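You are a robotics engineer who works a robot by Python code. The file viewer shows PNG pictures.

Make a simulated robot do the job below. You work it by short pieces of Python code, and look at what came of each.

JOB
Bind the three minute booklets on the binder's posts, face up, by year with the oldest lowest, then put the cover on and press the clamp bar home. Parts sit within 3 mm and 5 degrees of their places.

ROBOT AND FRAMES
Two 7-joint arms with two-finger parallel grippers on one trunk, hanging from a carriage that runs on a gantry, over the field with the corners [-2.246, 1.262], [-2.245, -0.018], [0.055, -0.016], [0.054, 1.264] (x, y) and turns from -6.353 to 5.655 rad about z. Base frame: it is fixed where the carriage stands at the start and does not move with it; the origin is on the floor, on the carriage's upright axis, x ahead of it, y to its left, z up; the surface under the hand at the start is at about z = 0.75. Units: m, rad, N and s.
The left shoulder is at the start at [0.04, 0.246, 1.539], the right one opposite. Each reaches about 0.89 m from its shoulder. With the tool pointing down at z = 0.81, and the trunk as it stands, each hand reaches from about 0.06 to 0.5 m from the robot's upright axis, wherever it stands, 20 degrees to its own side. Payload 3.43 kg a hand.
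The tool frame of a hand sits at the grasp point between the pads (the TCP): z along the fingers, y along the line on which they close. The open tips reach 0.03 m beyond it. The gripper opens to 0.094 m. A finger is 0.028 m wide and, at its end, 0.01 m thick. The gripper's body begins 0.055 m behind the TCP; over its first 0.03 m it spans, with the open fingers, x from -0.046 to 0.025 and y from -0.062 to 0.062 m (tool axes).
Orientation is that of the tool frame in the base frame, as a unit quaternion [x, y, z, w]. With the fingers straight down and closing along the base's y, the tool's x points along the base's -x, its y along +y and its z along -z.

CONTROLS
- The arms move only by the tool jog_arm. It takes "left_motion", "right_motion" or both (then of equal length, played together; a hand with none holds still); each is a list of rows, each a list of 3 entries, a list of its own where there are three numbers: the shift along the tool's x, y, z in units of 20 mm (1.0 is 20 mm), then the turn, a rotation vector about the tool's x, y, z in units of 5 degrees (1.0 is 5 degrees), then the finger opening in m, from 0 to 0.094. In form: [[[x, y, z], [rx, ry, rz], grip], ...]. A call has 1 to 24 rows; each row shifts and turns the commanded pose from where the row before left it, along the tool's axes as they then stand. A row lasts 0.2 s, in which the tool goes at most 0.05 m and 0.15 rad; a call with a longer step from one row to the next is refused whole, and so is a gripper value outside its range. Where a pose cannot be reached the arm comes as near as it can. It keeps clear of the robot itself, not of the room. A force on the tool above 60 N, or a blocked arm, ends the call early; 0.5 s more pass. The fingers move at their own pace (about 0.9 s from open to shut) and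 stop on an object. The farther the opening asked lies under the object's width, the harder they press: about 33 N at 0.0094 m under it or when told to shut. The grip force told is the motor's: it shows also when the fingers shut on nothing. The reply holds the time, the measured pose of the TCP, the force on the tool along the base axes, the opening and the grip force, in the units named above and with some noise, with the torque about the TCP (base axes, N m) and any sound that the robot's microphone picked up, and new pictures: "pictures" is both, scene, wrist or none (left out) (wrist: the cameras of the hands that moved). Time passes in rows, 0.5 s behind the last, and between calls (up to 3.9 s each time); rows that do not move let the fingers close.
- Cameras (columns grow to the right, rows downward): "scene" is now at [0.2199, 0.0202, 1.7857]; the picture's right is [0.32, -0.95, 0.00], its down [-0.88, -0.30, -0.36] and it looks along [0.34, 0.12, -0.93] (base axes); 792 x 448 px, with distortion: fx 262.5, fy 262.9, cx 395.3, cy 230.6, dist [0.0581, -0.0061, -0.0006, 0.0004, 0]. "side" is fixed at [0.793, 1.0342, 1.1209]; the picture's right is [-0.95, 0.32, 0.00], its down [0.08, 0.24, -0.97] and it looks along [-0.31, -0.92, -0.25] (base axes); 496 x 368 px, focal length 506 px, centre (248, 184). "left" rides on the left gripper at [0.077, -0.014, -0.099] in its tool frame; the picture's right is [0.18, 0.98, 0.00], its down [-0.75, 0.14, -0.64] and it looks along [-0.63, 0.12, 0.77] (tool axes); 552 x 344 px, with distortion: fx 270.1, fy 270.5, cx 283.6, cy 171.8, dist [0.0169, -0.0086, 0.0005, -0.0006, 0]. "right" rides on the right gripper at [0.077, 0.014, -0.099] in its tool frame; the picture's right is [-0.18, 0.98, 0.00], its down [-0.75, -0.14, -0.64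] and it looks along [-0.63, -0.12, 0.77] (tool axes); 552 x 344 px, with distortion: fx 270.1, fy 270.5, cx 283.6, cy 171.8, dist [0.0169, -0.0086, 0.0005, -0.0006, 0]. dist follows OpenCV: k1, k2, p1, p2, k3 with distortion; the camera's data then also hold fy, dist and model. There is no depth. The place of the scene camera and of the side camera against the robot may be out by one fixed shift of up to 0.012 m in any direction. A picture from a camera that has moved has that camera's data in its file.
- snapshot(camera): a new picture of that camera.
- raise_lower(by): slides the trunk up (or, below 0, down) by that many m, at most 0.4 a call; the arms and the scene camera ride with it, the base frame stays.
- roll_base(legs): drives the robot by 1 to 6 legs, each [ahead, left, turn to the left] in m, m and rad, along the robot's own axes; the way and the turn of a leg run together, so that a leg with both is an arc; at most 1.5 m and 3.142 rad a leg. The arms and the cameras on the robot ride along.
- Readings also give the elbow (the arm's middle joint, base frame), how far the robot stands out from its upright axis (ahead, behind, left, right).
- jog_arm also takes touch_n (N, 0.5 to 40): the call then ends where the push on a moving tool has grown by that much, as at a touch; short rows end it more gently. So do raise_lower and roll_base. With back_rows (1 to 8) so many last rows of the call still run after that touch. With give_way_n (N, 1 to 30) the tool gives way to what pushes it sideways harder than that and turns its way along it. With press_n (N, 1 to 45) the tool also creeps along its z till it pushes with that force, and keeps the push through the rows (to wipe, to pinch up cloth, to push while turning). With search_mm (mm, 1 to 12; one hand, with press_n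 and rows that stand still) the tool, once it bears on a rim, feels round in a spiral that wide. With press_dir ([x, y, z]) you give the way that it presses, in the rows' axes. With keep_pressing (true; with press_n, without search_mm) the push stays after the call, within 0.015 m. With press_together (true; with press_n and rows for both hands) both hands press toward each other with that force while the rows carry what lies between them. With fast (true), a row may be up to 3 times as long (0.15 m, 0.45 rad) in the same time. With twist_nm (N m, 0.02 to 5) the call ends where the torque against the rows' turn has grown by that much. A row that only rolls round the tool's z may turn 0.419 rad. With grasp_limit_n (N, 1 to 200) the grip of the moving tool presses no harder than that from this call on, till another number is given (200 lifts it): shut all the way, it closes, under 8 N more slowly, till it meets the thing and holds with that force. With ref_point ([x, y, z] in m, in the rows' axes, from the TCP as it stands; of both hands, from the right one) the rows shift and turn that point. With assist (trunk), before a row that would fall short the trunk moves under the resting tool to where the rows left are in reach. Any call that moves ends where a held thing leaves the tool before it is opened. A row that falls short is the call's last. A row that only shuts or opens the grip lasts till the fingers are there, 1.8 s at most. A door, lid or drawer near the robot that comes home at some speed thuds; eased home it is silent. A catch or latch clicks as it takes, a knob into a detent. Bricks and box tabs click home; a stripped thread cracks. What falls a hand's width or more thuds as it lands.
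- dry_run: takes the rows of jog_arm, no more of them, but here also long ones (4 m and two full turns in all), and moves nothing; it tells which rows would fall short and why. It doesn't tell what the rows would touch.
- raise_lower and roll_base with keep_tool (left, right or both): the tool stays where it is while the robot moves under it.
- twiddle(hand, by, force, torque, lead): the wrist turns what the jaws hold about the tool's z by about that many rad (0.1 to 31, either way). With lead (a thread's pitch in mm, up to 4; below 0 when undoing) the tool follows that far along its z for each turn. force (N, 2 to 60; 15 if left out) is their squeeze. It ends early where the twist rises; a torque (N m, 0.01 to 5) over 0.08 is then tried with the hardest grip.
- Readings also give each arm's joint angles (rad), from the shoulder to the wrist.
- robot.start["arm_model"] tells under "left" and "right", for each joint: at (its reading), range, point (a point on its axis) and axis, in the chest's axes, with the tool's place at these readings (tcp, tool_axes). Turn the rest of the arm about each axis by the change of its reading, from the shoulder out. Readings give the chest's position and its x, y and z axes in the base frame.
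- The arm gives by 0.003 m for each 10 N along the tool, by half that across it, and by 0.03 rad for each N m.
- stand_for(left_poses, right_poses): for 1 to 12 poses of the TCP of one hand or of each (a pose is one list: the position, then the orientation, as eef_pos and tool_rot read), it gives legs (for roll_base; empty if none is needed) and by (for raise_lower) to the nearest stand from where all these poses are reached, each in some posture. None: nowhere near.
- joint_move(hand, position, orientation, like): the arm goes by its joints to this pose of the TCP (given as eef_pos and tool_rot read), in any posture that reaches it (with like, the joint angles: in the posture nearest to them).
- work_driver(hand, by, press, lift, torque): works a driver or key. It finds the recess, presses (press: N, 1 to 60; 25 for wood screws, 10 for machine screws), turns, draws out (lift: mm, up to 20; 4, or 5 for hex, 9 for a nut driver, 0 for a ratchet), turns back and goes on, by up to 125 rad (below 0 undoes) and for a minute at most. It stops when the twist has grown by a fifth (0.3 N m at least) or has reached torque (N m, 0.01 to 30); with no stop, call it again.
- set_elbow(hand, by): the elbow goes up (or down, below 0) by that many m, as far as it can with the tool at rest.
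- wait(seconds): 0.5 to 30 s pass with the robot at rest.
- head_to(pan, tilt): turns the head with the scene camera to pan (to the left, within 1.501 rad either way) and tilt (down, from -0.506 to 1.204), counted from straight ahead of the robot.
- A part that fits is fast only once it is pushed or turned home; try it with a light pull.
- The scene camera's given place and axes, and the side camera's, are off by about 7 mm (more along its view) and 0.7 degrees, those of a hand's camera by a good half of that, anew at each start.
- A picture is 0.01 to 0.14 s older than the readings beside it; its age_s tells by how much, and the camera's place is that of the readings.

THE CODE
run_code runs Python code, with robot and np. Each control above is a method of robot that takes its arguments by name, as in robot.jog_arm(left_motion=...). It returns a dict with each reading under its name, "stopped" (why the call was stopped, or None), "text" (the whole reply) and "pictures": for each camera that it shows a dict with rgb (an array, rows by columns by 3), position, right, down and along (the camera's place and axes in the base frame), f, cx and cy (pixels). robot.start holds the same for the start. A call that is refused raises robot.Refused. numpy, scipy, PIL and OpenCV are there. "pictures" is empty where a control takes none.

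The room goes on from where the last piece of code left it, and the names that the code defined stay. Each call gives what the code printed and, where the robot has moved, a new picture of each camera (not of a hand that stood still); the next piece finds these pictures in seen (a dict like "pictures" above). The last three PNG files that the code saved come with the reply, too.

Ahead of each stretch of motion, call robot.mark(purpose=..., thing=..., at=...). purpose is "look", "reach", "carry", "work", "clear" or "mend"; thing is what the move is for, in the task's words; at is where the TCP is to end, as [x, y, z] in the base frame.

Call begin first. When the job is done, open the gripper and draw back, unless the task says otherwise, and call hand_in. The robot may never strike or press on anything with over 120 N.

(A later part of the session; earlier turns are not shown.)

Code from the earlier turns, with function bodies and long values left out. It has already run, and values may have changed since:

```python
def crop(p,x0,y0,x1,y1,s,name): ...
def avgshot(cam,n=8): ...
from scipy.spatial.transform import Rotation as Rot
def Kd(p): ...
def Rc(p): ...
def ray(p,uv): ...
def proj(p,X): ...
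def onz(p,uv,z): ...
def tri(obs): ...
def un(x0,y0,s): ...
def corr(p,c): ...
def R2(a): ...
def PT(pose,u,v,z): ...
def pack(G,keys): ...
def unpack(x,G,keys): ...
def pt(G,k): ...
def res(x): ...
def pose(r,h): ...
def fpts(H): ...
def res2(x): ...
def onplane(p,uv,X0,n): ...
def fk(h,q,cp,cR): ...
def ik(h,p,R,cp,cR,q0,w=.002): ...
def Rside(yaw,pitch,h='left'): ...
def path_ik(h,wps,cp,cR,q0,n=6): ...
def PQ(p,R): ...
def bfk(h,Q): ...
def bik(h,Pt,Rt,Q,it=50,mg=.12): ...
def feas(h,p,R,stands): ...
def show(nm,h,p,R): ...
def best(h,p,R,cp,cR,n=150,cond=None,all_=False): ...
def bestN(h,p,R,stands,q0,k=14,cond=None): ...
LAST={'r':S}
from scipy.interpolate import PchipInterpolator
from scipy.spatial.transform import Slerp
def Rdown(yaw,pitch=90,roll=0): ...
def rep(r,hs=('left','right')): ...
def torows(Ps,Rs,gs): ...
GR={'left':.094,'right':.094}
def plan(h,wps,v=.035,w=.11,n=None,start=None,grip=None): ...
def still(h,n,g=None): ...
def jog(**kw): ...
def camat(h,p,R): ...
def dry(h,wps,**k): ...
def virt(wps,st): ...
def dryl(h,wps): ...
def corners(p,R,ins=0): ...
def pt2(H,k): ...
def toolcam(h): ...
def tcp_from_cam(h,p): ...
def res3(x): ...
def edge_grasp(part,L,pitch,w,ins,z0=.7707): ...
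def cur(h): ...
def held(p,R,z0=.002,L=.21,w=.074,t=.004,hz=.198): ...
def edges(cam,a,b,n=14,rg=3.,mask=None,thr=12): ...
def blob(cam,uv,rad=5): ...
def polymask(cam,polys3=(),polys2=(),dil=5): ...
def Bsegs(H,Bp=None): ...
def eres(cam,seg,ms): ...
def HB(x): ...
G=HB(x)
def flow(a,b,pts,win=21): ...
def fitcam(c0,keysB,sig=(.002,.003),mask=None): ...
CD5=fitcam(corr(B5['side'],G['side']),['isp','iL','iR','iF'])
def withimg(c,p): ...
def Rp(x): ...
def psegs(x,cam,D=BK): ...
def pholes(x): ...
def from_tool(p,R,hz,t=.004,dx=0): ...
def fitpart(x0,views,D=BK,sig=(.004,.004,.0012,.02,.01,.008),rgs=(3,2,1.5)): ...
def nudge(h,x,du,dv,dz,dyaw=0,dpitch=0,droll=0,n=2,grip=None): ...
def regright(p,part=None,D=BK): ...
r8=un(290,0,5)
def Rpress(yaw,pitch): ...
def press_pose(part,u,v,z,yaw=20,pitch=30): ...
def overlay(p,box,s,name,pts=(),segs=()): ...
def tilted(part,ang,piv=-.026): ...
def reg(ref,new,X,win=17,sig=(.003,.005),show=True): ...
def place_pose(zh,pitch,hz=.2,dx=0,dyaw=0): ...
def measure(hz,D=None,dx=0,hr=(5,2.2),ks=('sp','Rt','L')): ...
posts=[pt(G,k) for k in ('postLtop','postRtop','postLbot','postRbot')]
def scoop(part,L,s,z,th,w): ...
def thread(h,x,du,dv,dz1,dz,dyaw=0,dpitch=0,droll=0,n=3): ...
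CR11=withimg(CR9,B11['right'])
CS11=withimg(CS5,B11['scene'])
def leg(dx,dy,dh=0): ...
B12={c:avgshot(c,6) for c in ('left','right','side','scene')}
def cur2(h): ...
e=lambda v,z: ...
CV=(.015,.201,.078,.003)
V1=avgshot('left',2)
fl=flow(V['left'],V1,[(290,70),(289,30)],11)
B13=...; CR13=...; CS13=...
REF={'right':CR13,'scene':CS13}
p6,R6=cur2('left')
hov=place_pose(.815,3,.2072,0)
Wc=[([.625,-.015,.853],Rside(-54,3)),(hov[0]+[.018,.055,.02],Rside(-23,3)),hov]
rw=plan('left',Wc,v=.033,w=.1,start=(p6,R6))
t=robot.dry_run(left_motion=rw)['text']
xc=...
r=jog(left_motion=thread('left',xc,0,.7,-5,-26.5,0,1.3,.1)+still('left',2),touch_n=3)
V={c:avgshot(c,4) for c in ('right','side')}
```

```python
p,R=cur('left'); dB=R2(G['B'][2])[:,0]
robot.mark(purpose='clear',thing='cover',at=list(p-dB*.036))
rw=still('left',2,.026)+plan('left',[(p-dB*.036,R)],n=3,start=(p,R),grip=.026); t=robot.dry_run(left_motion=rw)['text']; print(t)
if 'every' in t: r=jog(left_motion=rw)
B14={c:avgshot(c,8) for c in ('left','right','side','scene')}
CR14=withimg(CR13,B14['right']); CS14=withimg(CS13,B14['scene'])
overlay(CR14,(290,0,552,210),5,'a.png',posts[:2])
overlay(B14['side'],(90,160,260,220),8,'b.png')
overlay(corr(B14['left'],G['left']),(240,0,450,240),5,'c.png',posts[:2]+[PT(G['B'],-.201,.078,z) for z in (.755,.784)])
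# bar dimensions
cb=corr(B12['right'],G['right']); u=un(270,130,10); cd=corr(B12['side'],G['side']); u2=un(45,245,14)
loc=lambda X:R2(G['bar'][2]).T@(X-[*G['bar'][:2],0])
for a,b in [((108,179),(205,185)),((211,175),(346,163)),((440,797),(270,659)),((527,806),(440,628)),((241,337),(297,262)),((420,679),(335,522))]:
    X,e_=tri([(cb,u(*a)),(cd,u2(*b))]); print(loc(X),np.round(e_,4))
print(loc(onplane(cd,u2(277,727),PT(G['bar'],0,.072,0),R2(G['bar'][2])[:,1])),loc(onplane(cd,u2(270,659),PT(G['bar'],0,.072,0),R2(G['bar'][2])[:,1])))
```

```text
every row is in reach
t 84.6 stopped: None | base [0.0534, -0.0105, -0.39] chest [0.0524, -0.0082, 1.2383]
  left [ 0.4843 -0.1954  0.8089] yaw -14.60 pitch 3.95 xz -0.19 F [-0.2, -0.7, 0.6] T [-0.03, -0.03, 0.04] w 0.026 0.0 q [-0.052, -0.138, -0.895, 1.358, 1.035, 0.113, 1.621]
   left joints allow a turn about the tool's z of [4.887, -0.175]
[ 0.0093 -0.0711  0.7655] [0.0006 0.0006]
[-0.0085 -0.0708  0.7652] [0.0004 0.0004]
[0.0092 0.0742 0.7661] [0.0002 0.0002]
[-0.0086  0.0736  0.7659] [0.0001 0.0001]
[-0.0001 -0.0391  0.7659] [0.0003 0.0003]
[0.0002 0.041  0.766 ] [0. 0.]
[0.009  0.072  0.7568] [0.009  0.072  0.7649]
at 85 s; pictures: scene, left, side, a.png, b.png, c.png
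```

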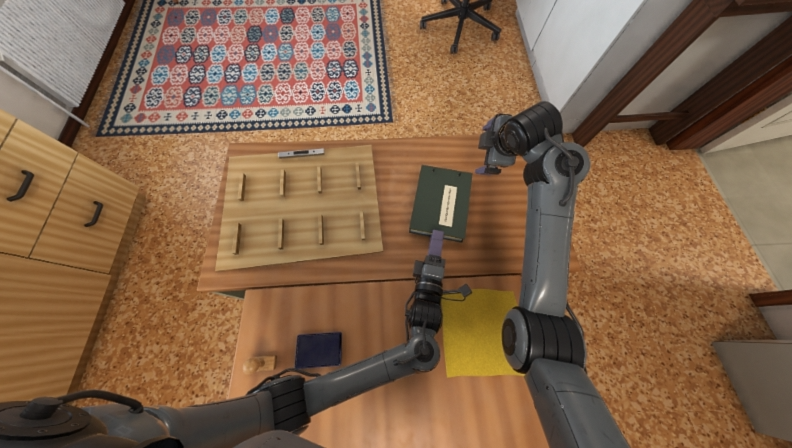

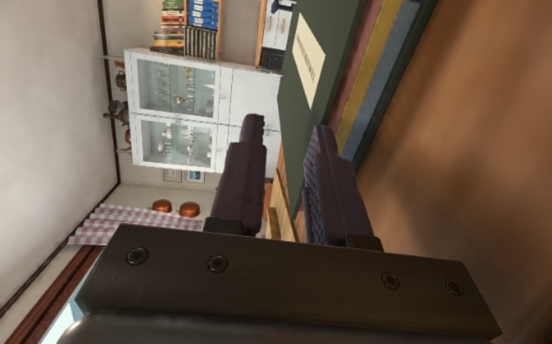

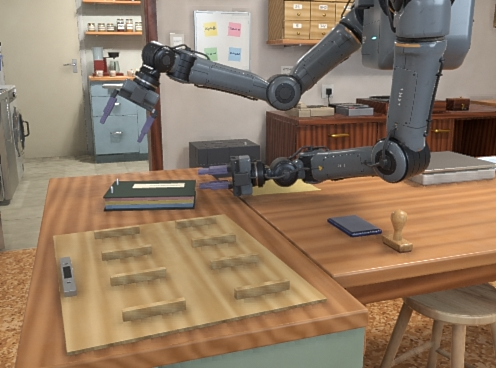

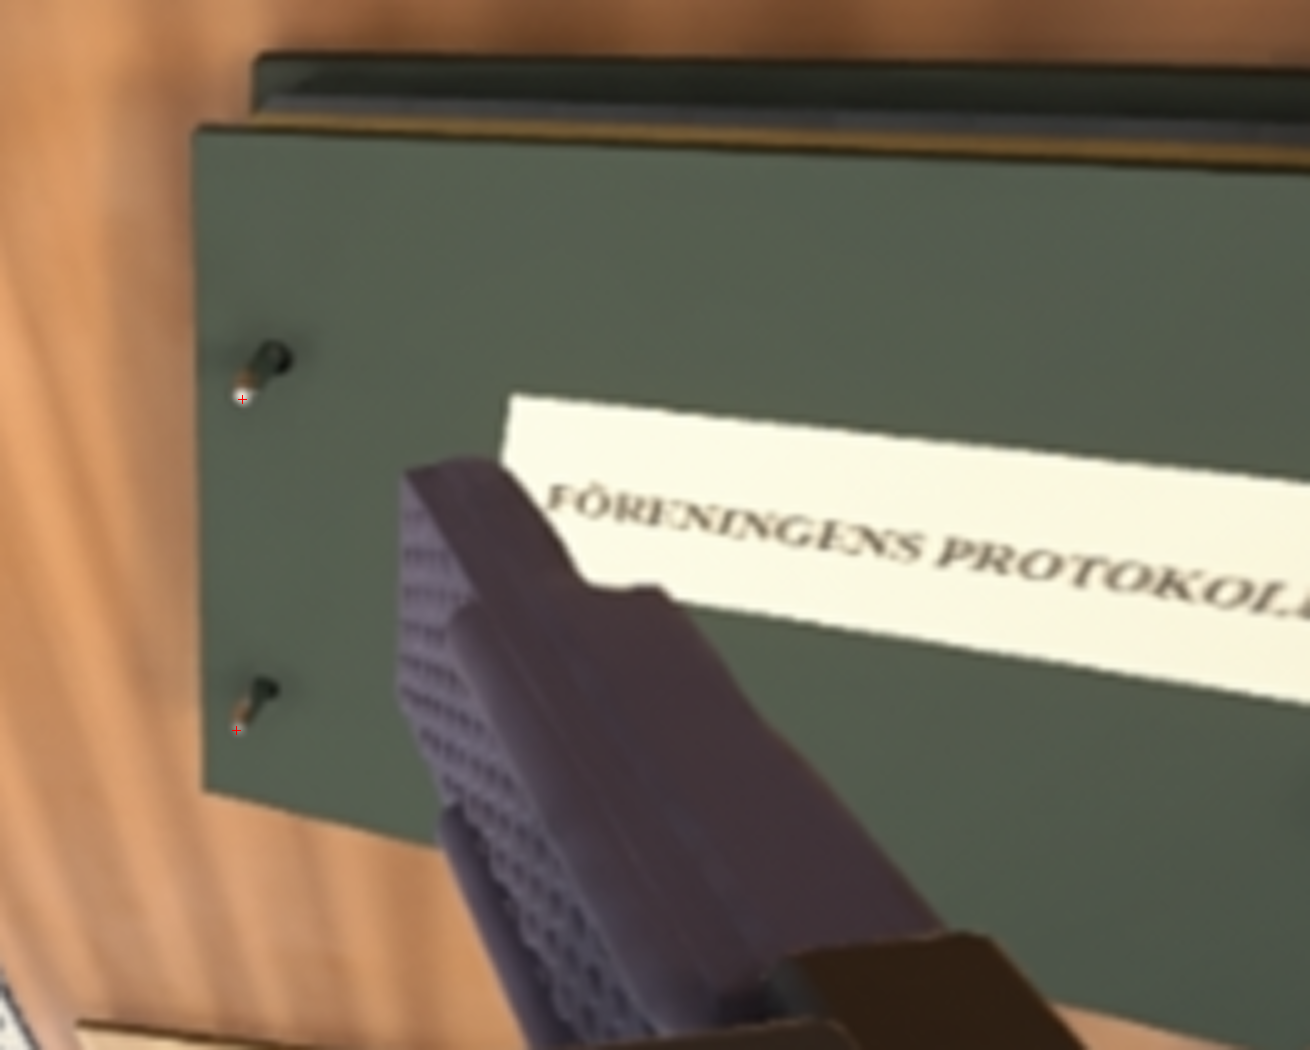

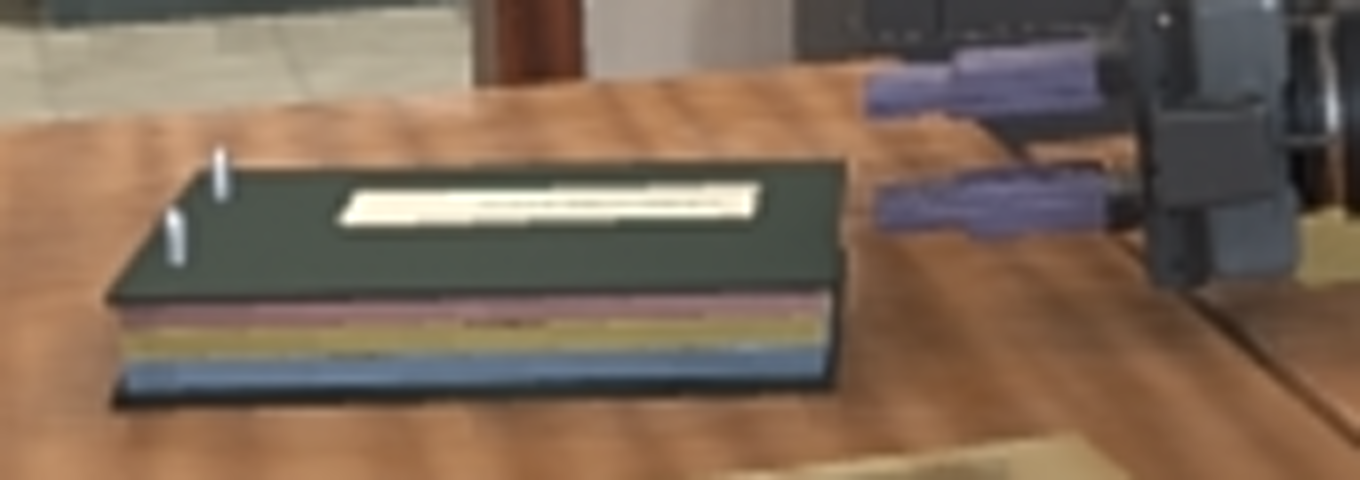

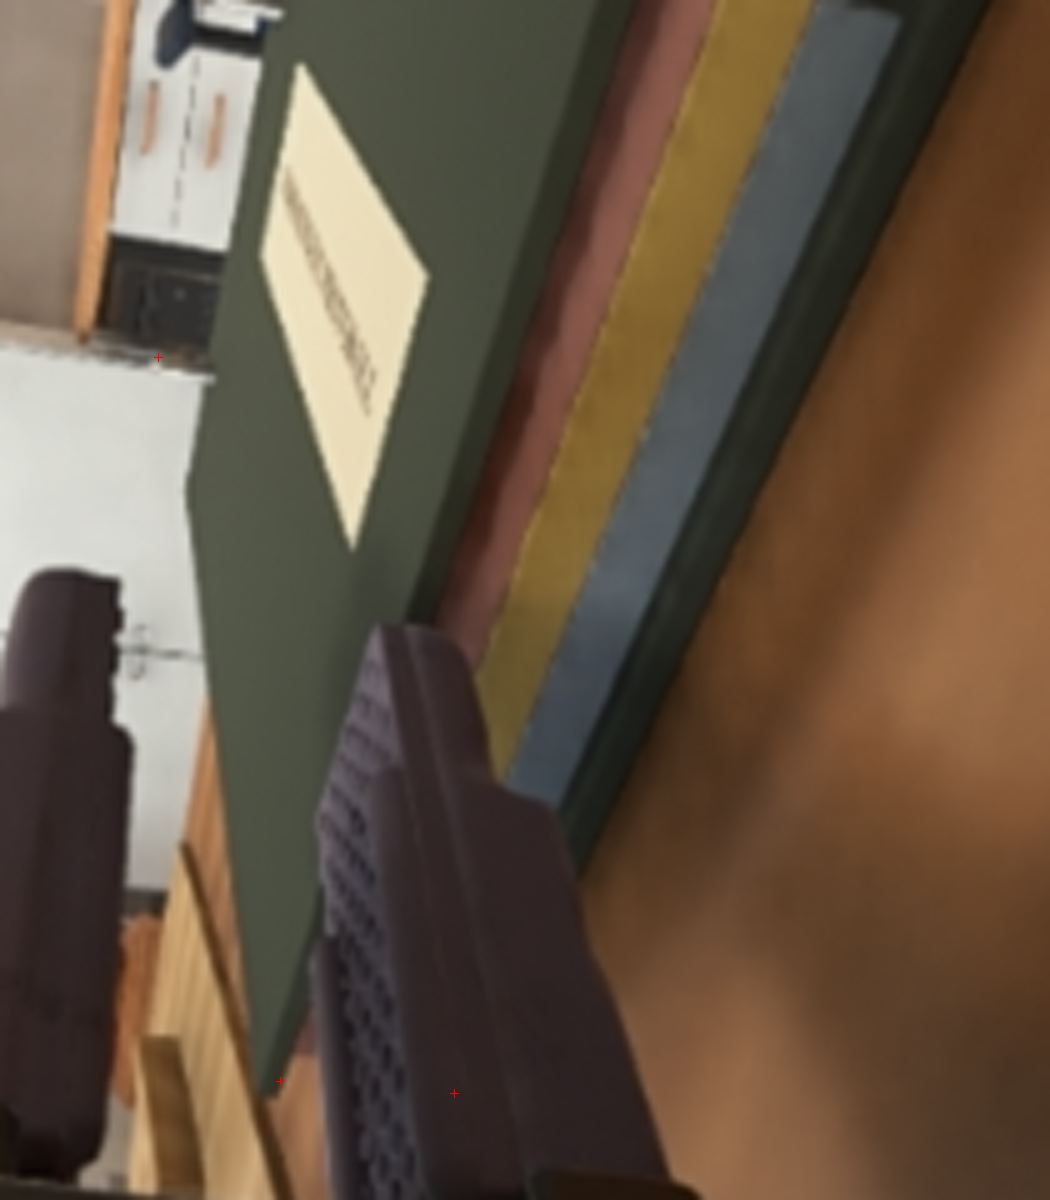

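```python
G['bar']=np.r_[PT(G['bar'],.0002,.0011,0)[:2],G['bar'][2]]
r=LAST['r']; p,R=cur2('left'); yb=np.degrees(G['bar'][2]); yB=np.degrees(G['B'][2])
bp=PT(G['bar'],0,0,.7865); bR=Rside(yb,90); qp=PT(G['B'],0,0,.8155); qR=Rside(yB,90)
x_,y_,h_=r['robot x, y, heading']; cz=r['chest position'][2]
for hd in (-40,-45,-50,-55,-60):
    cpp=np.array([.0524,-.008,cz]); cRR=R2(np.radians(hd))
    Wb=[(bp+[0,0,.09],bR),(bp,bR),(bp+[0,0,.07],bR),(qp+[0,0,.05],qR),(qp-[0,0,.01],qR)]
    Wv=virt(Wb,(x_,y_,hd,cz)); pre=[(p+[.003,.025,.05],Rside(-14,12)),((p+Wv[0][0])/2+[0.03,0,.06],Rside(5,50))]
    print(hd,Wv[0][0],dryl('left',pre+Wv)[:150])
    cpn=np.array(r['chest position']);cRn=np.array(r['chest axes']).T
    for nm,q,e_,m,pts in path_ik('left',[('',a,b) for a,b in pre+Wv],cpn,cRn,r['left_joint angles'])[2:]: print('    ',np.round(q,2),round(e_,4),round(m,2))
```

```text
-40 [0.7313 0.4263 0.8765] every row is in reach
     [ 1.4   0.41  1.67  0.75  1.44 -0.08 -0.39] 0.0 0.03
     [ 1.24  0.53  1.85  0.44  1.27 -0.03 -0.24] 0.0 0.2
     [ 1.37  0.42  1.71  0.71  1.4  -0.07 -0.37] 0.0 0.07
     [ 1.5  -0.08  2.34  0.4   1.13  0.66 -0.06] 0.0002 0.23
     [ 1.39 -0.04  2.54  0.32  0.9   0.79 -0.24] 0.0029 0.03
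-45 [0.6906 0.4837 0.8765] every row is in reach
     [ 0.45  0.61  0.43  1.1   0.94 -1.94  0.83] 0.0 0.07
     [ 0.53  0.48  0.63  0.9   0.85 -1.61  0.8 ] 0.0 0.4
     [ 0.46  0.57  0.47  1.07  0.91 -1.87  0.83] 0.0 0.14
     [ 0.84  0.05 -0.16  0.87  0.88 -1.77  1.3 ] 0.0 0.23
     [ 0.83 -0.02  0.    0.73  0.77 -1.55  1.33] 0.0 0.38
-50 [0.6451 0.5373 0.8765] every row is in reach
     [ 0.31  0.63  0.62  1.2   0.83 -1.95  0.9 ] 0.0 0.05
     [ 0.4   0.51  0.76  1.    0.77 -1.65  0.85] 0.0 0.35
     [ 0.33  0.59  0.64  1.16  0.82 -1.89  0.89] 0.0 0.12
     [ 0.7   0.15 -0.08  1.1   0.64 -1.85  1.53] 0.0 0.16
     [ 0.68  0.09  0.02  0.97  0.58 -1.67  1.53] 0.0 0.34
-55 [0.5951 0.5868 0.8765] every row is in reach
     [ 0.2   0.62  0.81  1.26  0.72 -1.96  0.96] 0.0 0.05
     [ 0.28  0.52  0.91  1.08  0.65 -1.68  0.93] 0.0 0.32
     [ 0.22  0.59  0.84  1.24  0.68 -1.9   0.98] 0.0 0.11
     [ 0.59  0.2   0.07  1.26  0.43 -1.89  1.69] 0.0 0.12
     [ 0.56  0.16  0.13  1.14  0.4  -1.73  1.68] 0.0 0.28
-60 [0.541  0.6318 0.8765] every row is in reach
     [ 0.1   0.61  1.    1.31  0.62 -1.96  1.  ] 0.0 0.05
     [ 0.19  0.53  1.08  1.13  0.56 -1.7   0.97] 0.0 0.31
     [ 0.12  0.58  1.03  1.28  0.58 -1.9   1.02] 0.0 0.11
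     [ 0.5   0.21  0.28  1.38  0.11 -1.92  1.9 ] 0.0 0.09
     [ 0.47  0.18  0.3   1.26  0.12 -1.77  1.89] 0.0 0.24
at 85 s; pictures: scene, side
```

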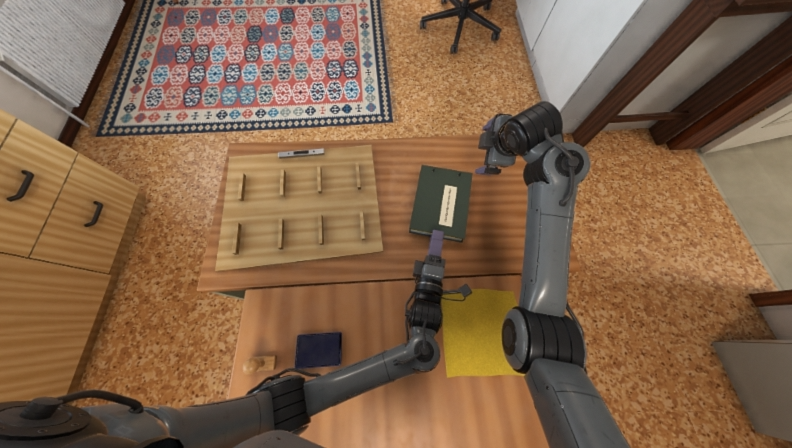

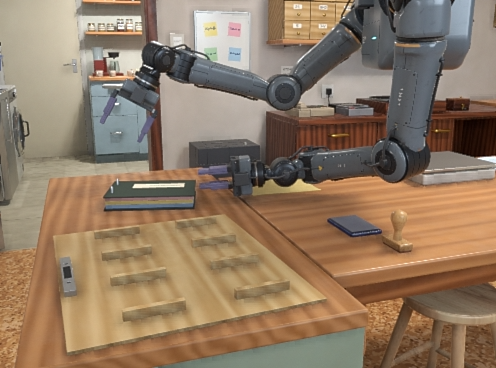

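```python
p,R=cur2('left')
WL=[(p+[.005,.022,.045],Rside(-14,10)),([.64,.0,.885],Rside(-5,42)),(bp+[-.04,-.025,.075],Rside(2,72))]
rw=plan('left',WL,start=(p,R),grip=.045,v=.038,w=.11)
for i in range(3): rw[i][2]=.026
t=robot.dry_run(left_motion=rw)['text']; print(len(rw),t)
if 'every' in t:
    robot.mark(purpose='reach',thing='clamp bar',at=list(bp))
    r=jog(left_motion=rw)
    r=rep(robot.roll_base(legs=[[0,0,float(np.radians(-47)-r['robot x, y, heading'][2])]],keep_tool='left'))
    B15={c:avgshot(c,6) for c in ('left','side','scene')}
    bc=[PT(G['bar'],u,v,.7652) for u in (-.009,.009) for v in (-.072,.072)]+[PT(G['bar'],0,v,.7652) for v in (-.04,.04)]
    overlay(corr(B15['left'],G['left']),(150,0,450,240),4,'a.png',bc)
    print(dryl('left',[(bp+[0,0,.025],bR),(bp,bR),(bp+[0,0,.06],bR),(qp+[0,0,.04],qR),(qp-[0,0,.012],qR)]))
```

```text
15 every row is in reach
t 88.1 stopped: None | base [0.0534, -0.0105, -0.39] chest [0.0522, -0.0083, 1.238]
  left [0.7902 0.1779 0.862 ] yaw 1.42 pitch 71.93 xz 0.12 F [-0.6, 0.3, -0.9] T [-0.02, -0.03, -0.01] w 0.0454 0.0 q [0.571, 0.154, 0.159, 1.271, 0.778, -1.541, 0.995]
   left joints allow a turn about the tool's z of [6.283, -4.014]
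t 92.0 stopped: None | base [0.0478, -0.0099, -0.815] chest [0.0522, -0.0083, 1.238]
  left [0.7902 0.1774 0.8619] yaw 1.72 pitch 72.02 xz 0.05 F [-0.3, -0.7, -0.4] T [0.02, -0.03, 0.01] w 0.0454 0.1 q [0.187, 0.339, 0.658, 1.607, 0.885, -1.7, 0.859]
  right [ 0.489  -0.5557  0.9439] yaw -24.20 pitch 60.44 xz -5.00 F [-0.6, -0.1, 0.0] T [0.0, -0.04, 0.0] w 0.0942 0.0 q [0.749, -0.127, -0.126, 1.183, -0.632, -1.401, -0.956]
every row is in reach
at 92 s; pictures: scene, right, left, side, a.png
```

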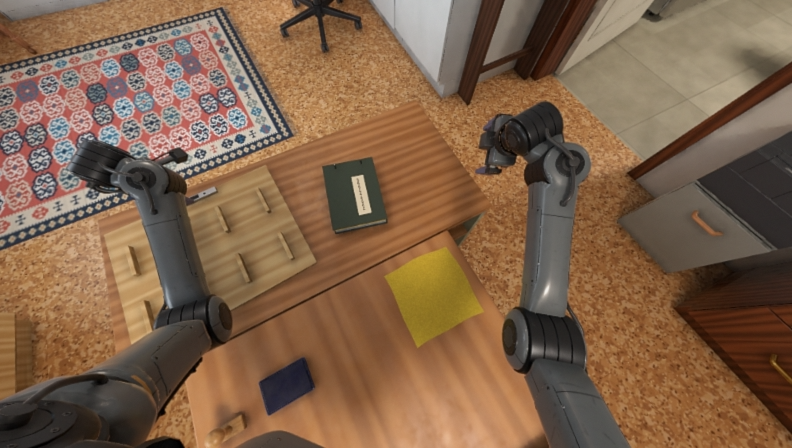

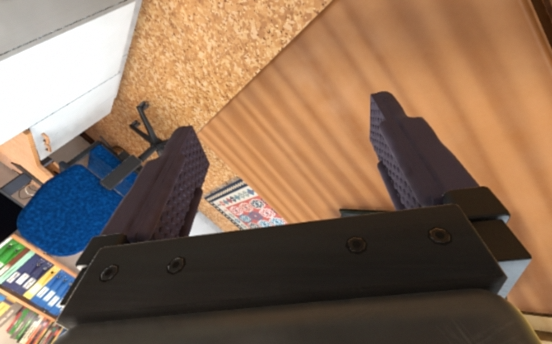

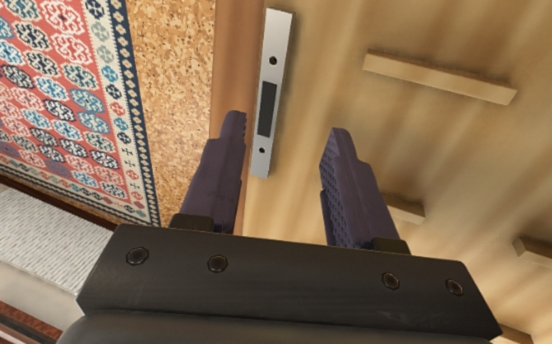

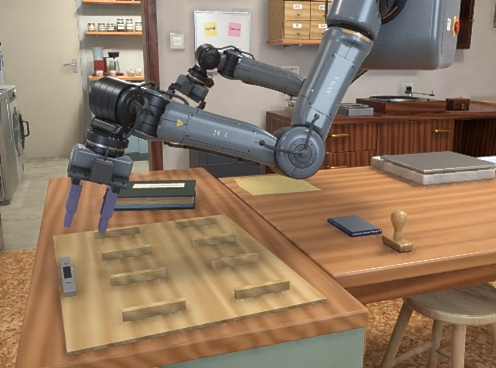

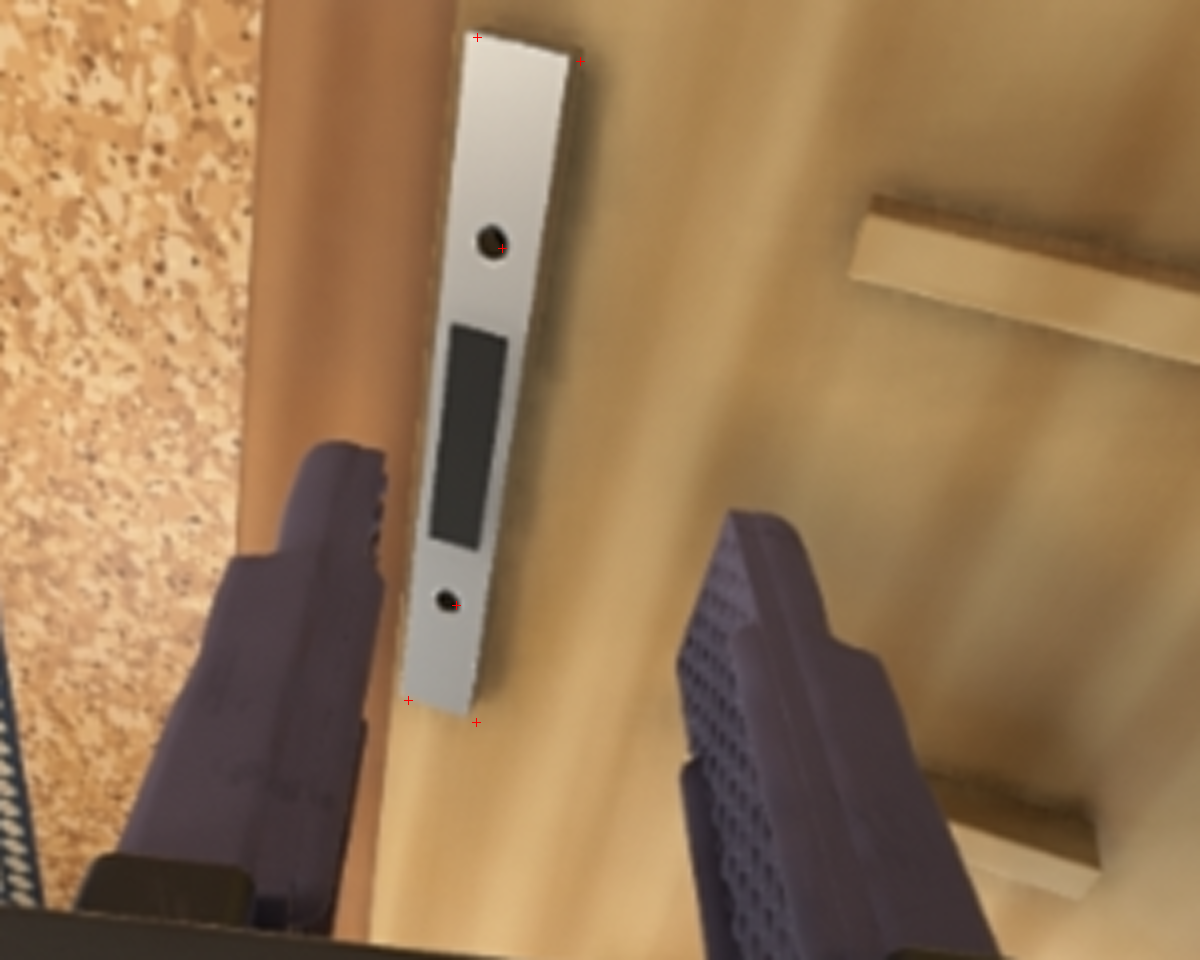

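```python
cl=corr(B15['left'],G['left']); u=un(150,0,4)
h1=onz(cl,blob(cl,u(492,242),6),.7652); h2=onz(cl,blob(cl,u(447,601),4.5),.7652)
print(h1,h2,np.linalg.norm(h2-h1),np.degrees(np.arctan2(-(h2-h1)[0],(h2-h1)[1])))
bp=(h1+h2)/2; bp[2]=.7868; yb=np.degrees(np.arctan2(-(h2-h1)[0],(h2-h1)[1])); bR=Rside(yb,90)
st=cur('left')
r=jog(left_motion=plan('left',[(bp+[0,0,.022],bR),(bp+[0,0,.004],bR)],n=7,start=st,grip=.038))
V=avgshot('left',4); pc,Rc_=tcp_from_cam('left',V); print(pc,bp,Rc_[:,2])
bc=[PT(np.r_[bp[:2],np.radians(yb)],u_,v,.7652) for u_ in (-.009,.009) for v in (-.072,.072)]+[h1,h2]
overlay(corr(V,G['left']),(200,0,400,240),4,'a.png',bc)
Vs=avgshot('side',4); overlay(corr(Vs,G['side']),(30,215,110,305),11,'b.png',[pc+Rc_@[-.0135,y,.03] for y in (-.019,.019)])
```

```text
[0.8367 0.1598 0.7652] [0.8312 0.2398 0.7652] 0.08019353393258423 3.950746110442754
t 93.9 stopped: None | base [0.0478, -0.0099, -0.815] chest [0.0519, -0.0082, 1.2385]
  left [0.834  0.2013 0.7965] yaw 170.60 pitch 89.59 xz -0.09 F [-3.9, -0.9, 12.9] T [0.04, 0.43, 0.01] w 0.0389 2.3 q [0.459, 0.506, 0.672, 0.969, 0.731, -1.667, 0.908]
   left joints allow a turn about the tool's z of [5.934, -4.014]
[0.8361 0.2006 0.7971] [0.8339 0.1998 0.7868] [-0.0059 -0.0013 -1.    ]
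at 94 s; pictures: scene, left, side, a.png, b.png
```

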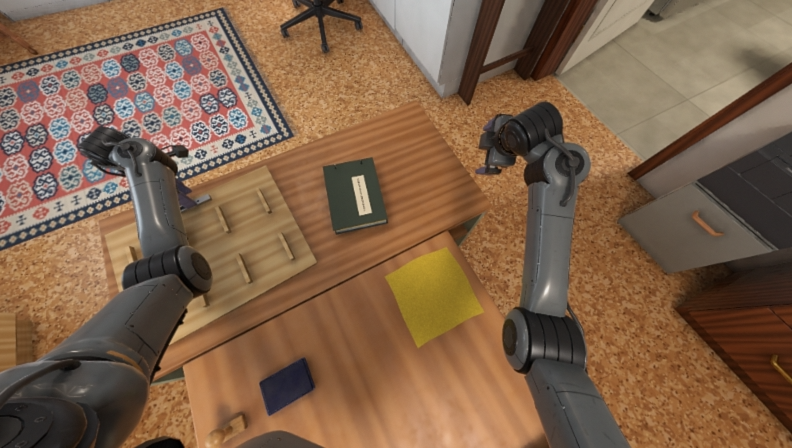

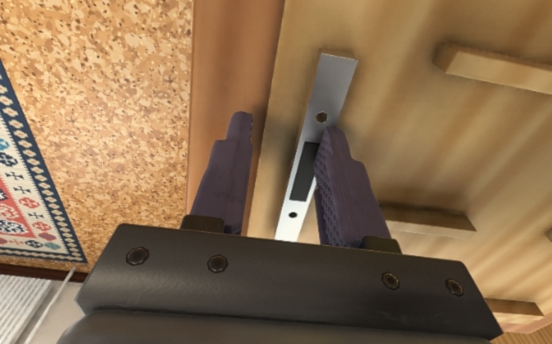

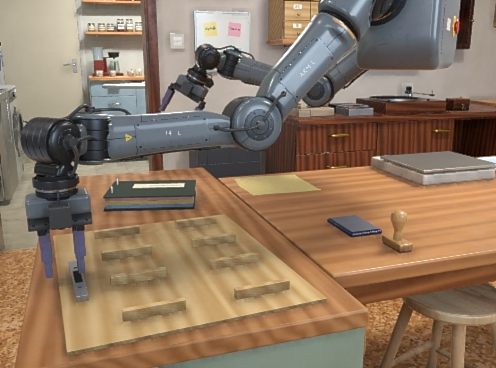

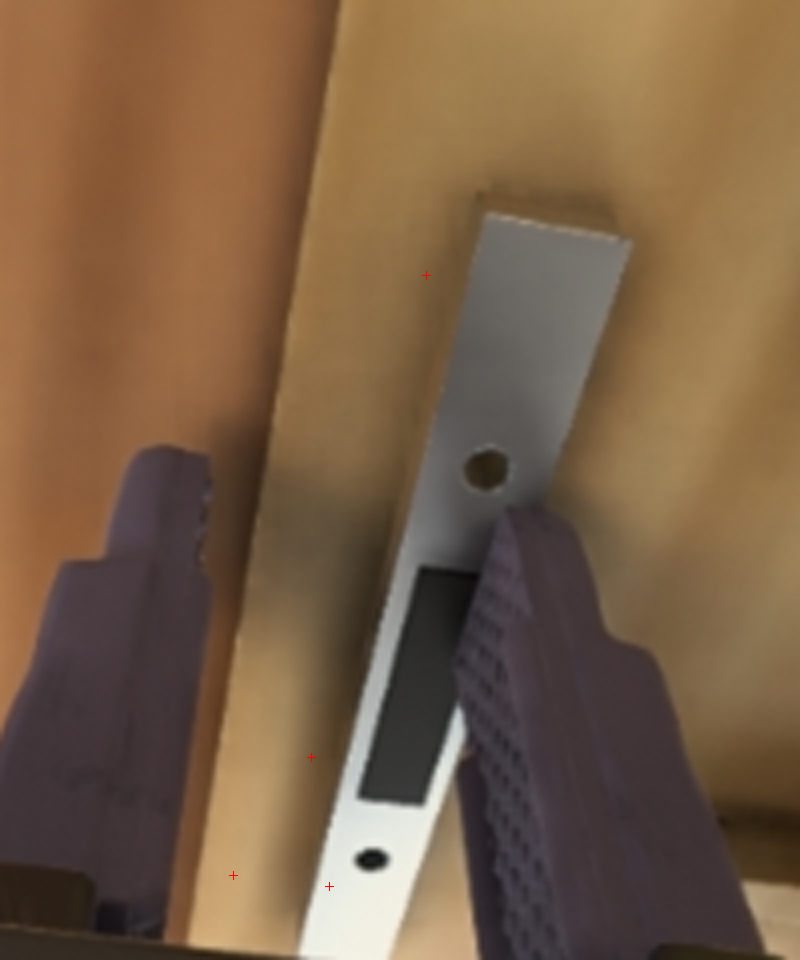

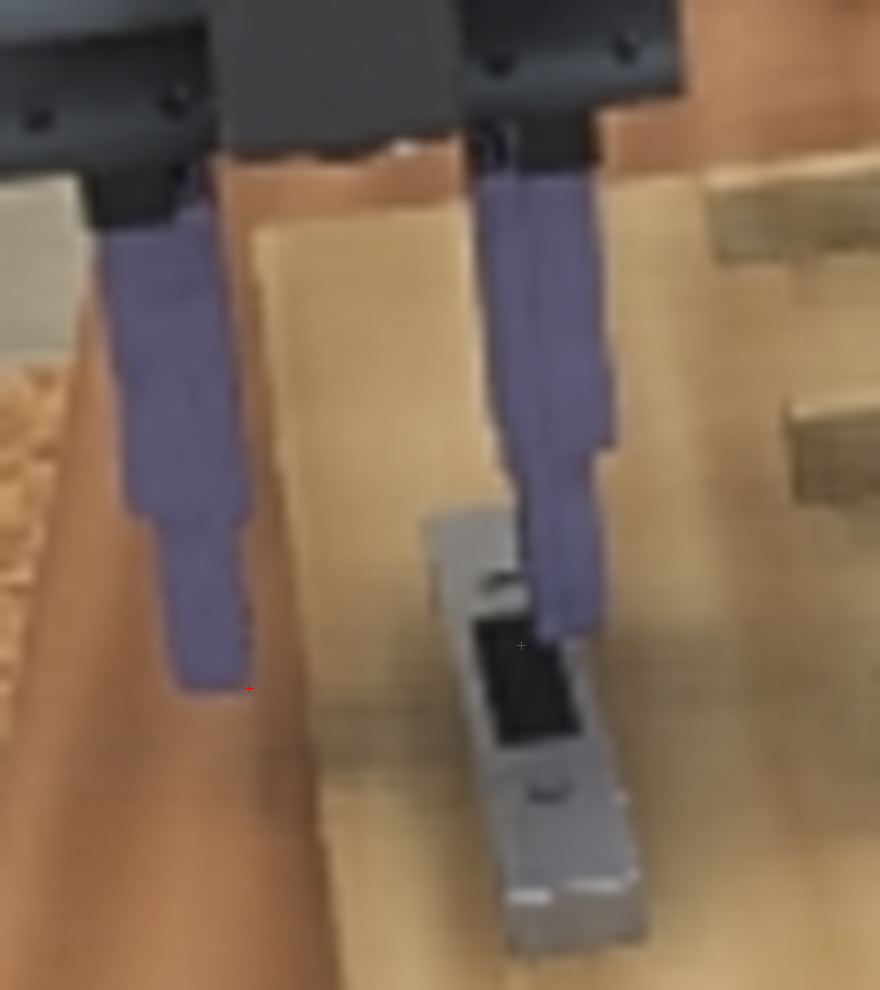

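```python
cl=corr(V,G['left']); u=un(200,0,4)
h1=onz(cl,u(486,469),.7652); h2=onz(cl,u(372,859),.7652)
yb=np.degrees(np.arctan2(-(h2-h1)[0],(h2-h1)[1])); print(h1,h2,np.linalg.norm(h2-h1),yb)
old=bp.copy(); bp=(h1+h2)/2; bp[2]=.7868; bRn=Rside(yb,90)
robot.mark(purpose='mend',thing='clamp bar',at=list(bp))
st=(np.r_[pc[:2],old[2]+.004],Rc_)
up1=(np.r_[pc[:2],.807],Rc_)
rw=plan('left',[up1],n=3,start=st)+plan('left',[(bp+[0,0,.02],bRn)],n=4,start=up1,grip=.044)
r=jog(left_motion=rw); bR=bRn
V=avgshot('left',4); pc,Rc_=tcp_from_cam('left',V); print(pc,bp,Rc_[:,2])
bc=[PT(np.r_[bp[:2],np.radians(yb)],u_,v,.7652) for u_ in (-.009,.009) for v in (-.072,.072)]+[h1,h2]
overlay(corr(V,G['left']),(200,0,400,240),4,'a.png',bc)
```

```text
[0.821  0.1823 0.7652] [0.8143 0.2618 0.7652] 0.07980426714609981 4.7785282446903885
t 95.7 stopped: None | base [0.0478, -0.0099, -0.815] chest [0.0515, -0.0085, 1.2383]
  left [0.8136 0.2227 0.8061] yaw 10.52 pitch 89.43 xz -0.06 F [-0.1, 0.6, -0.3] T [0.01, 0.0, 0.01] w 0.0444 0.1 q [0.358, 0.496, 0.696, 1.108, 0.778, -1.737, 0.874]
   left joints allow a turn about the tool's z of [5.76, -2.793]
[0.8156 0.2217 0.8063] [0.8176 0.2221 0.7868] [ 0.0111  0.0009 -0.9999]
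at 96 s; pictures: scene, left, side, a.png
```

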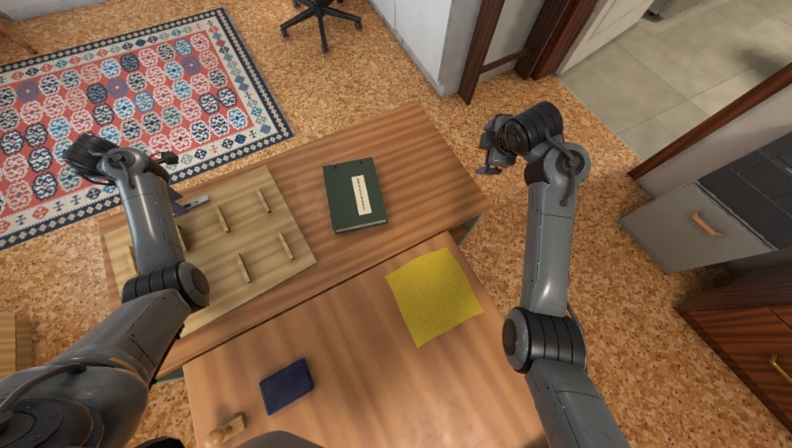

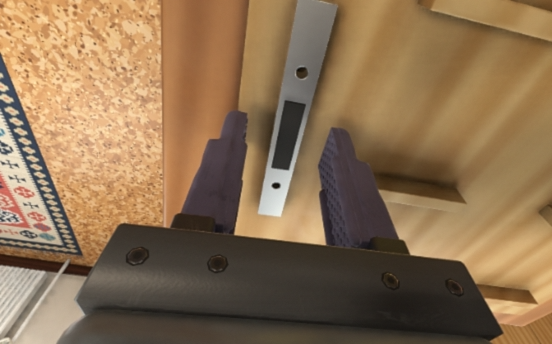

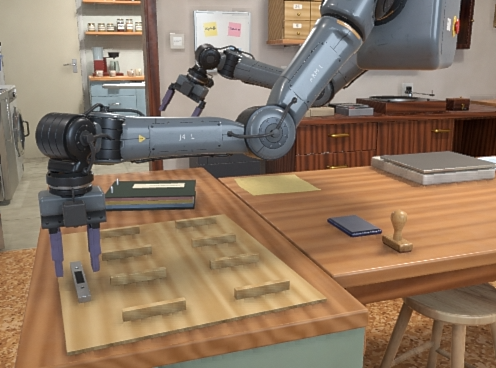

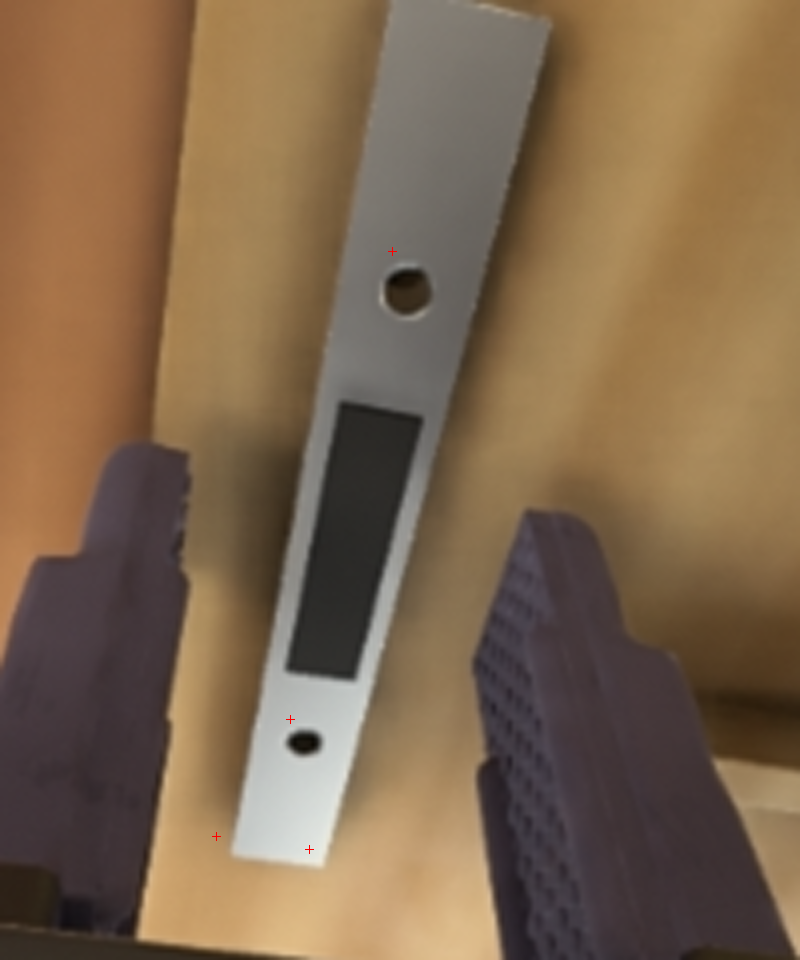

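```python
cl=corr(V,G['left'])
h1=onz(cl,u(407,290),.7652); h2=onz(cl,u(304,742),.7652)
yb=np.degrees(np.arctan2(-(h2-h1)[0],(h2-h1)[1])); print(h1,h2,np.linalg.norm(h2-h1),yb)
bp=(h1+h2)/2; bp[2]=.7868; bR=Rside(yb,90)
robot.mark(purpose='reach',thing='clamp bar',at=list(bp))
r=jog(left_motion=plan('left',[(bp,bR)],n=5,start=(pc,Rc_),grip=.036)+still('left',2,.036),touch_n=5)
V=avgshot('left',4); pc,Rc_=tcp_from_cam('left',V); print(pc,bp,Rc_[:,2])
bc=[PT(np.r_[bp[:2],np.radians(yb)],u_,v,.7652) for u_ in (-.009,.009) for v in (-.072,.072)]+[h1,h2]
overlay(corr(V,G['left']),(200,0,400,240),4,'a.png',bc)
Vs=avgshot('side',4); overlay(corr(Vs,G['side']),(40,225,120,315),11,'b.png',[pc+Rc_@[-.0135,y,.03] for y in (-.018,.018)])
```

```text
[0.8176 0.1864 0.7652] [0.8106 0.2664 0.7652] 0.0803448632563891 4.996493972359313
t 97.4 stopped: None | base [0.0478, -0.0099, -0.815] chest [0.0506, -0.008, 1.2384]
  left [0.8116 0.2281 0.7857] yaw -132.53 pitch 89.77 xz 0.15 F [-0.4, 0.8, 0.1] T [-0.02, 0.01, -0.05] w 0.0361 0.0 q [0.374, 0.483, 0.737, 1.052, 0.757, -1.681, 0.86]
   left_mean force [-0.04, -0.02, -0.15]
   right_mean force [0.33, 0.02, -0.43]
   left joints allow a turn about the tool's z of [6.109, -4.189]
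[0.8135 0.2277 0.787 ] [0.8141 0.2264 0.7868] [-0.0016 -0.0023 -1.    ]
at 97 s; pictures: scene, left, side, a.png, b.png
```

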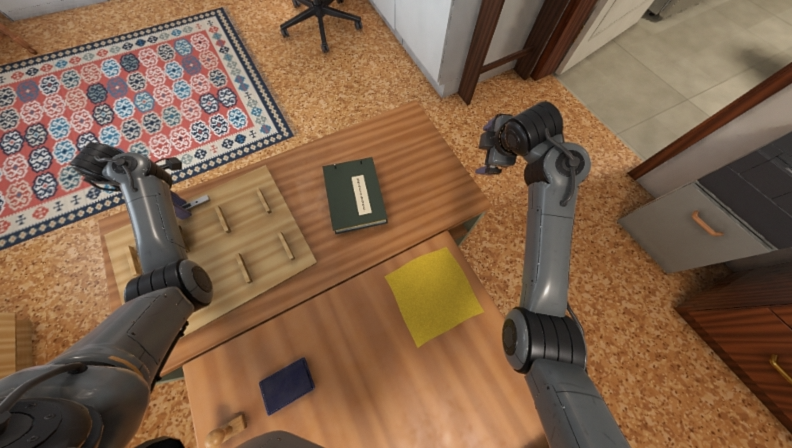

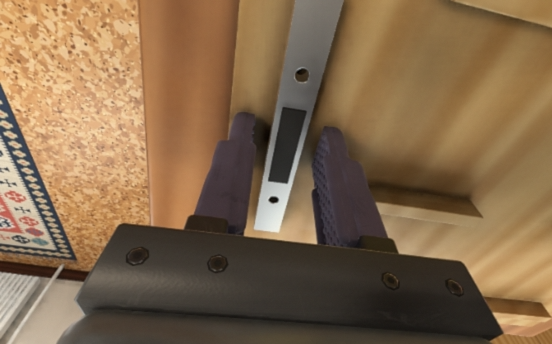

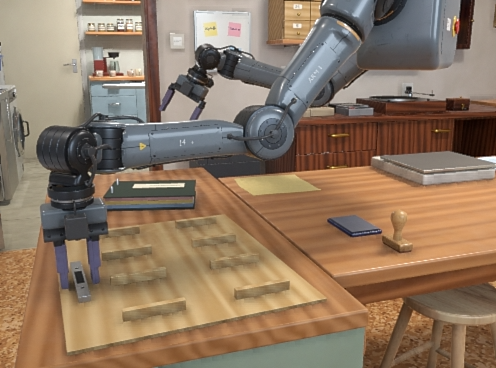

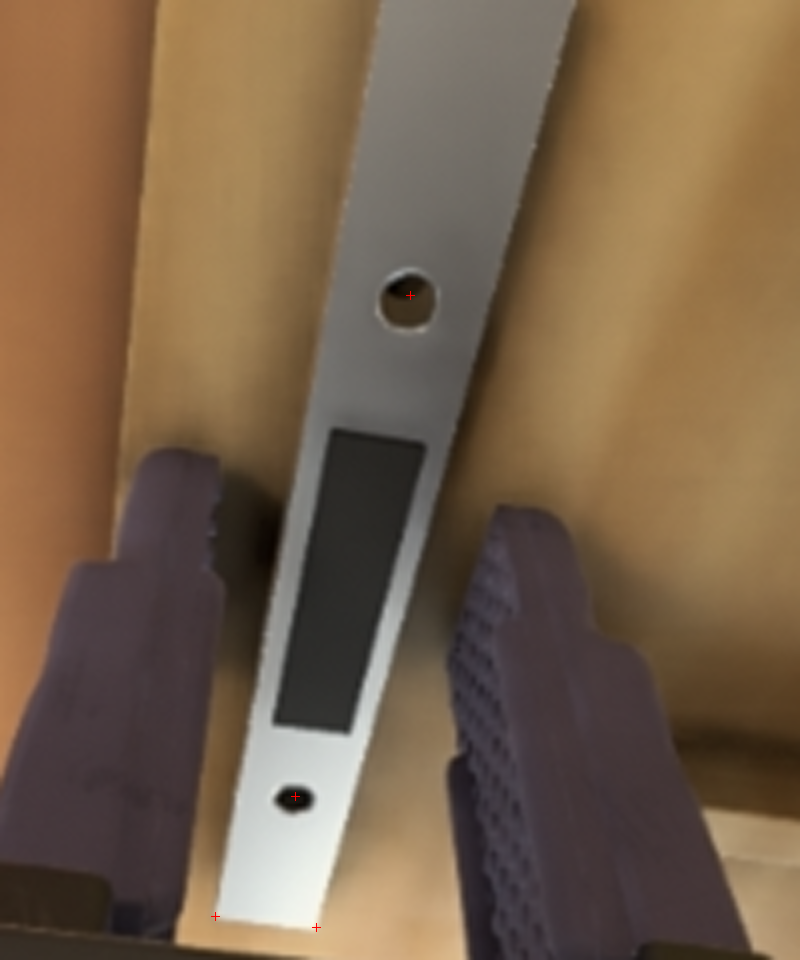

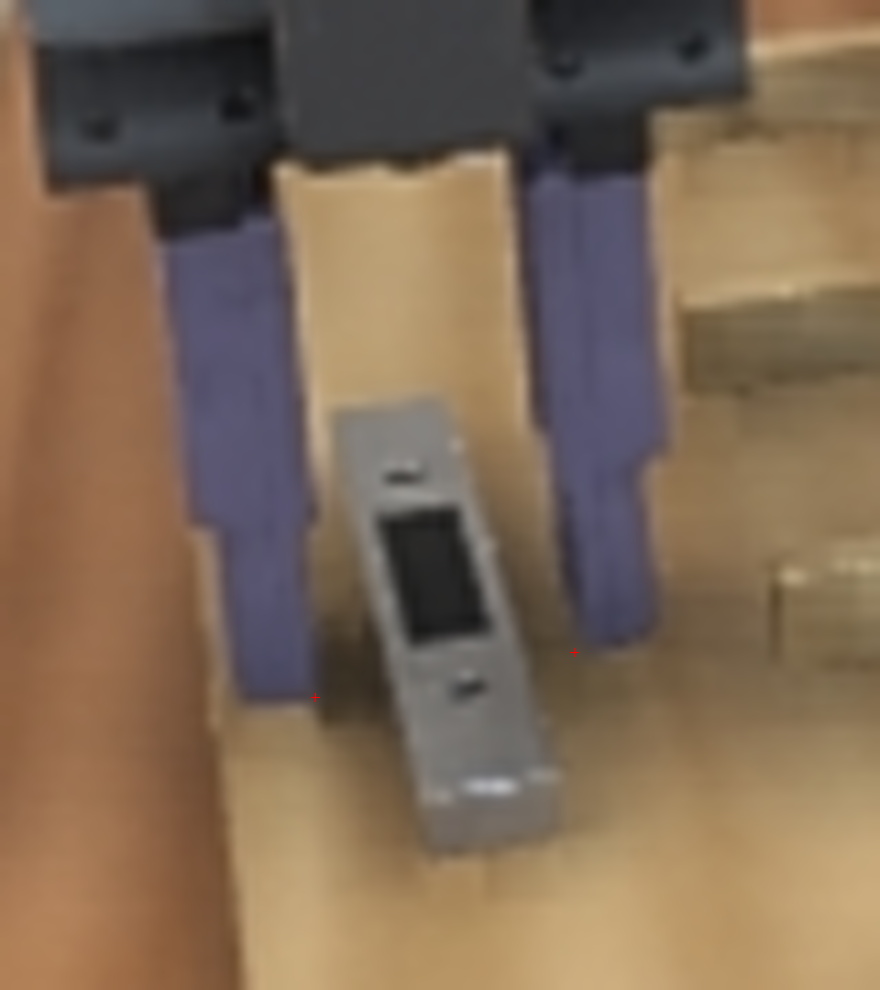

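```python
r=jog(left_motion=still('left',2,0.0))
st=cur('left'); dB=R2(G['B'][2])[:,0]
hv=(PT(G['B'],-.016,.001,.858),qR)
def smooth(h,wps,n,start,grip=None):
    p0,R0=start; P=[p0]+[np.array(a[0],float) for a in wps]; Rs=[R0]+[a[1] for a in wps]
    T=np.r_[0,np.cumsum([np.linalg.norm(P[i+1]-P[i])+1e-4 for i in range(len(wps))])]
    s=np.clip((1-np.cos(np.linspace(0,np.pi,n+1)))/2*T[-1],0,T[-1])
    return torows(PchipInterpolator(T,np.array(P))(s),Slerp(T,Rot.from_matrix(Rs))(s).as_matrix(),[GR[h] if grip is None else grip]*(n+1))
rw=smooth('left',[(st[0]+[-.002,-.008,.045],st[1]),([.76,0,.868],Rside(-5,90)),hv],24,st)
t=robot.dry_run(left_motion=rw)['text']; print(t)
if 'every' in t and .014<r['left_width']<.02:
    robot.mark(purpose='carry',thing='clamp bar',at=list(qp))
    r=jog(left_motion=rw)
    B16={c:avgshot(c,6) for c in ('left','side','scene')}
    pc,Rc_=tcp_from_cam('left',B16['left']); print(pc,hv[0],Rc_[:,2])
    lab=[onz(CR14,r8(*uv),.784) for uv in [(512,394)]]
    overlay(corr(B16['left'],G['left']),(200,0,500,240),4,'a.png',posts[:2]+[PT(G['B'],0,v,.784) for v in (.04,-.04)]+lab+[pc+Rc_@[x,0,.0215] for x in (.041,-.039)],[(PT(G['B'],.015,-.078,.784),PT(G['B'],.015,.078,.784))])
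    overlay(withimg(CD5,B16['side']),(80,120,220,220),8,'b.png',posts[:2]+[pc+Rc_@[x,y,.0215] for x in (.073,-.071) for y in (-.009,.009)])
```

```text
t 98.3 stopped: None | base [0.0478, -0.0099, -0.815] chest [0.0506, -0.0079, 1.2384]
  left [0.8115 0.2281 0.7857] yaw -177.53 pitch 89.84 xz -0.01 F [-0.3, -0.9, 0.7] T [0.08, 0.04, 0.01] w 0.0169 32.5 q [0.374, 0.483, 0.737, 1.052, 0.757, -1.681, 0.86]
   left_mean force [-0.06, -0.16, -0.23]
   right_mean force [-0.03, 0.12, -0.32]
   left joints allow a turn about the tool's z of [6.109, -4.189]
every row is in reach
t 103.4 stopped: None | base [0.0478, -0.0099, -0.815] chest [0.0505, -0.0079, 1.2381]
  left [ 0.7034 -0.254   0.8548] yaw 113.82 pitch 89.53 xz -0.37 F [-1.0, 0.3, -0.5] T [0.0, 0.0, 0.01] w 0.0169 32.8 q [0.695, 0.098, -0.113, 1.089, 0.599, -1.827, 1.576]
   left joints allow a turn about the tool's z of [1.92, -2.094]
[ 0.7042 -0.2544  0.8553] [ 0.7046 -0.2524  0.858 ] [-0.0028  0.0074 -1.    ]
at 103 s; pictures: scene, left, side, a.png, b.png
```

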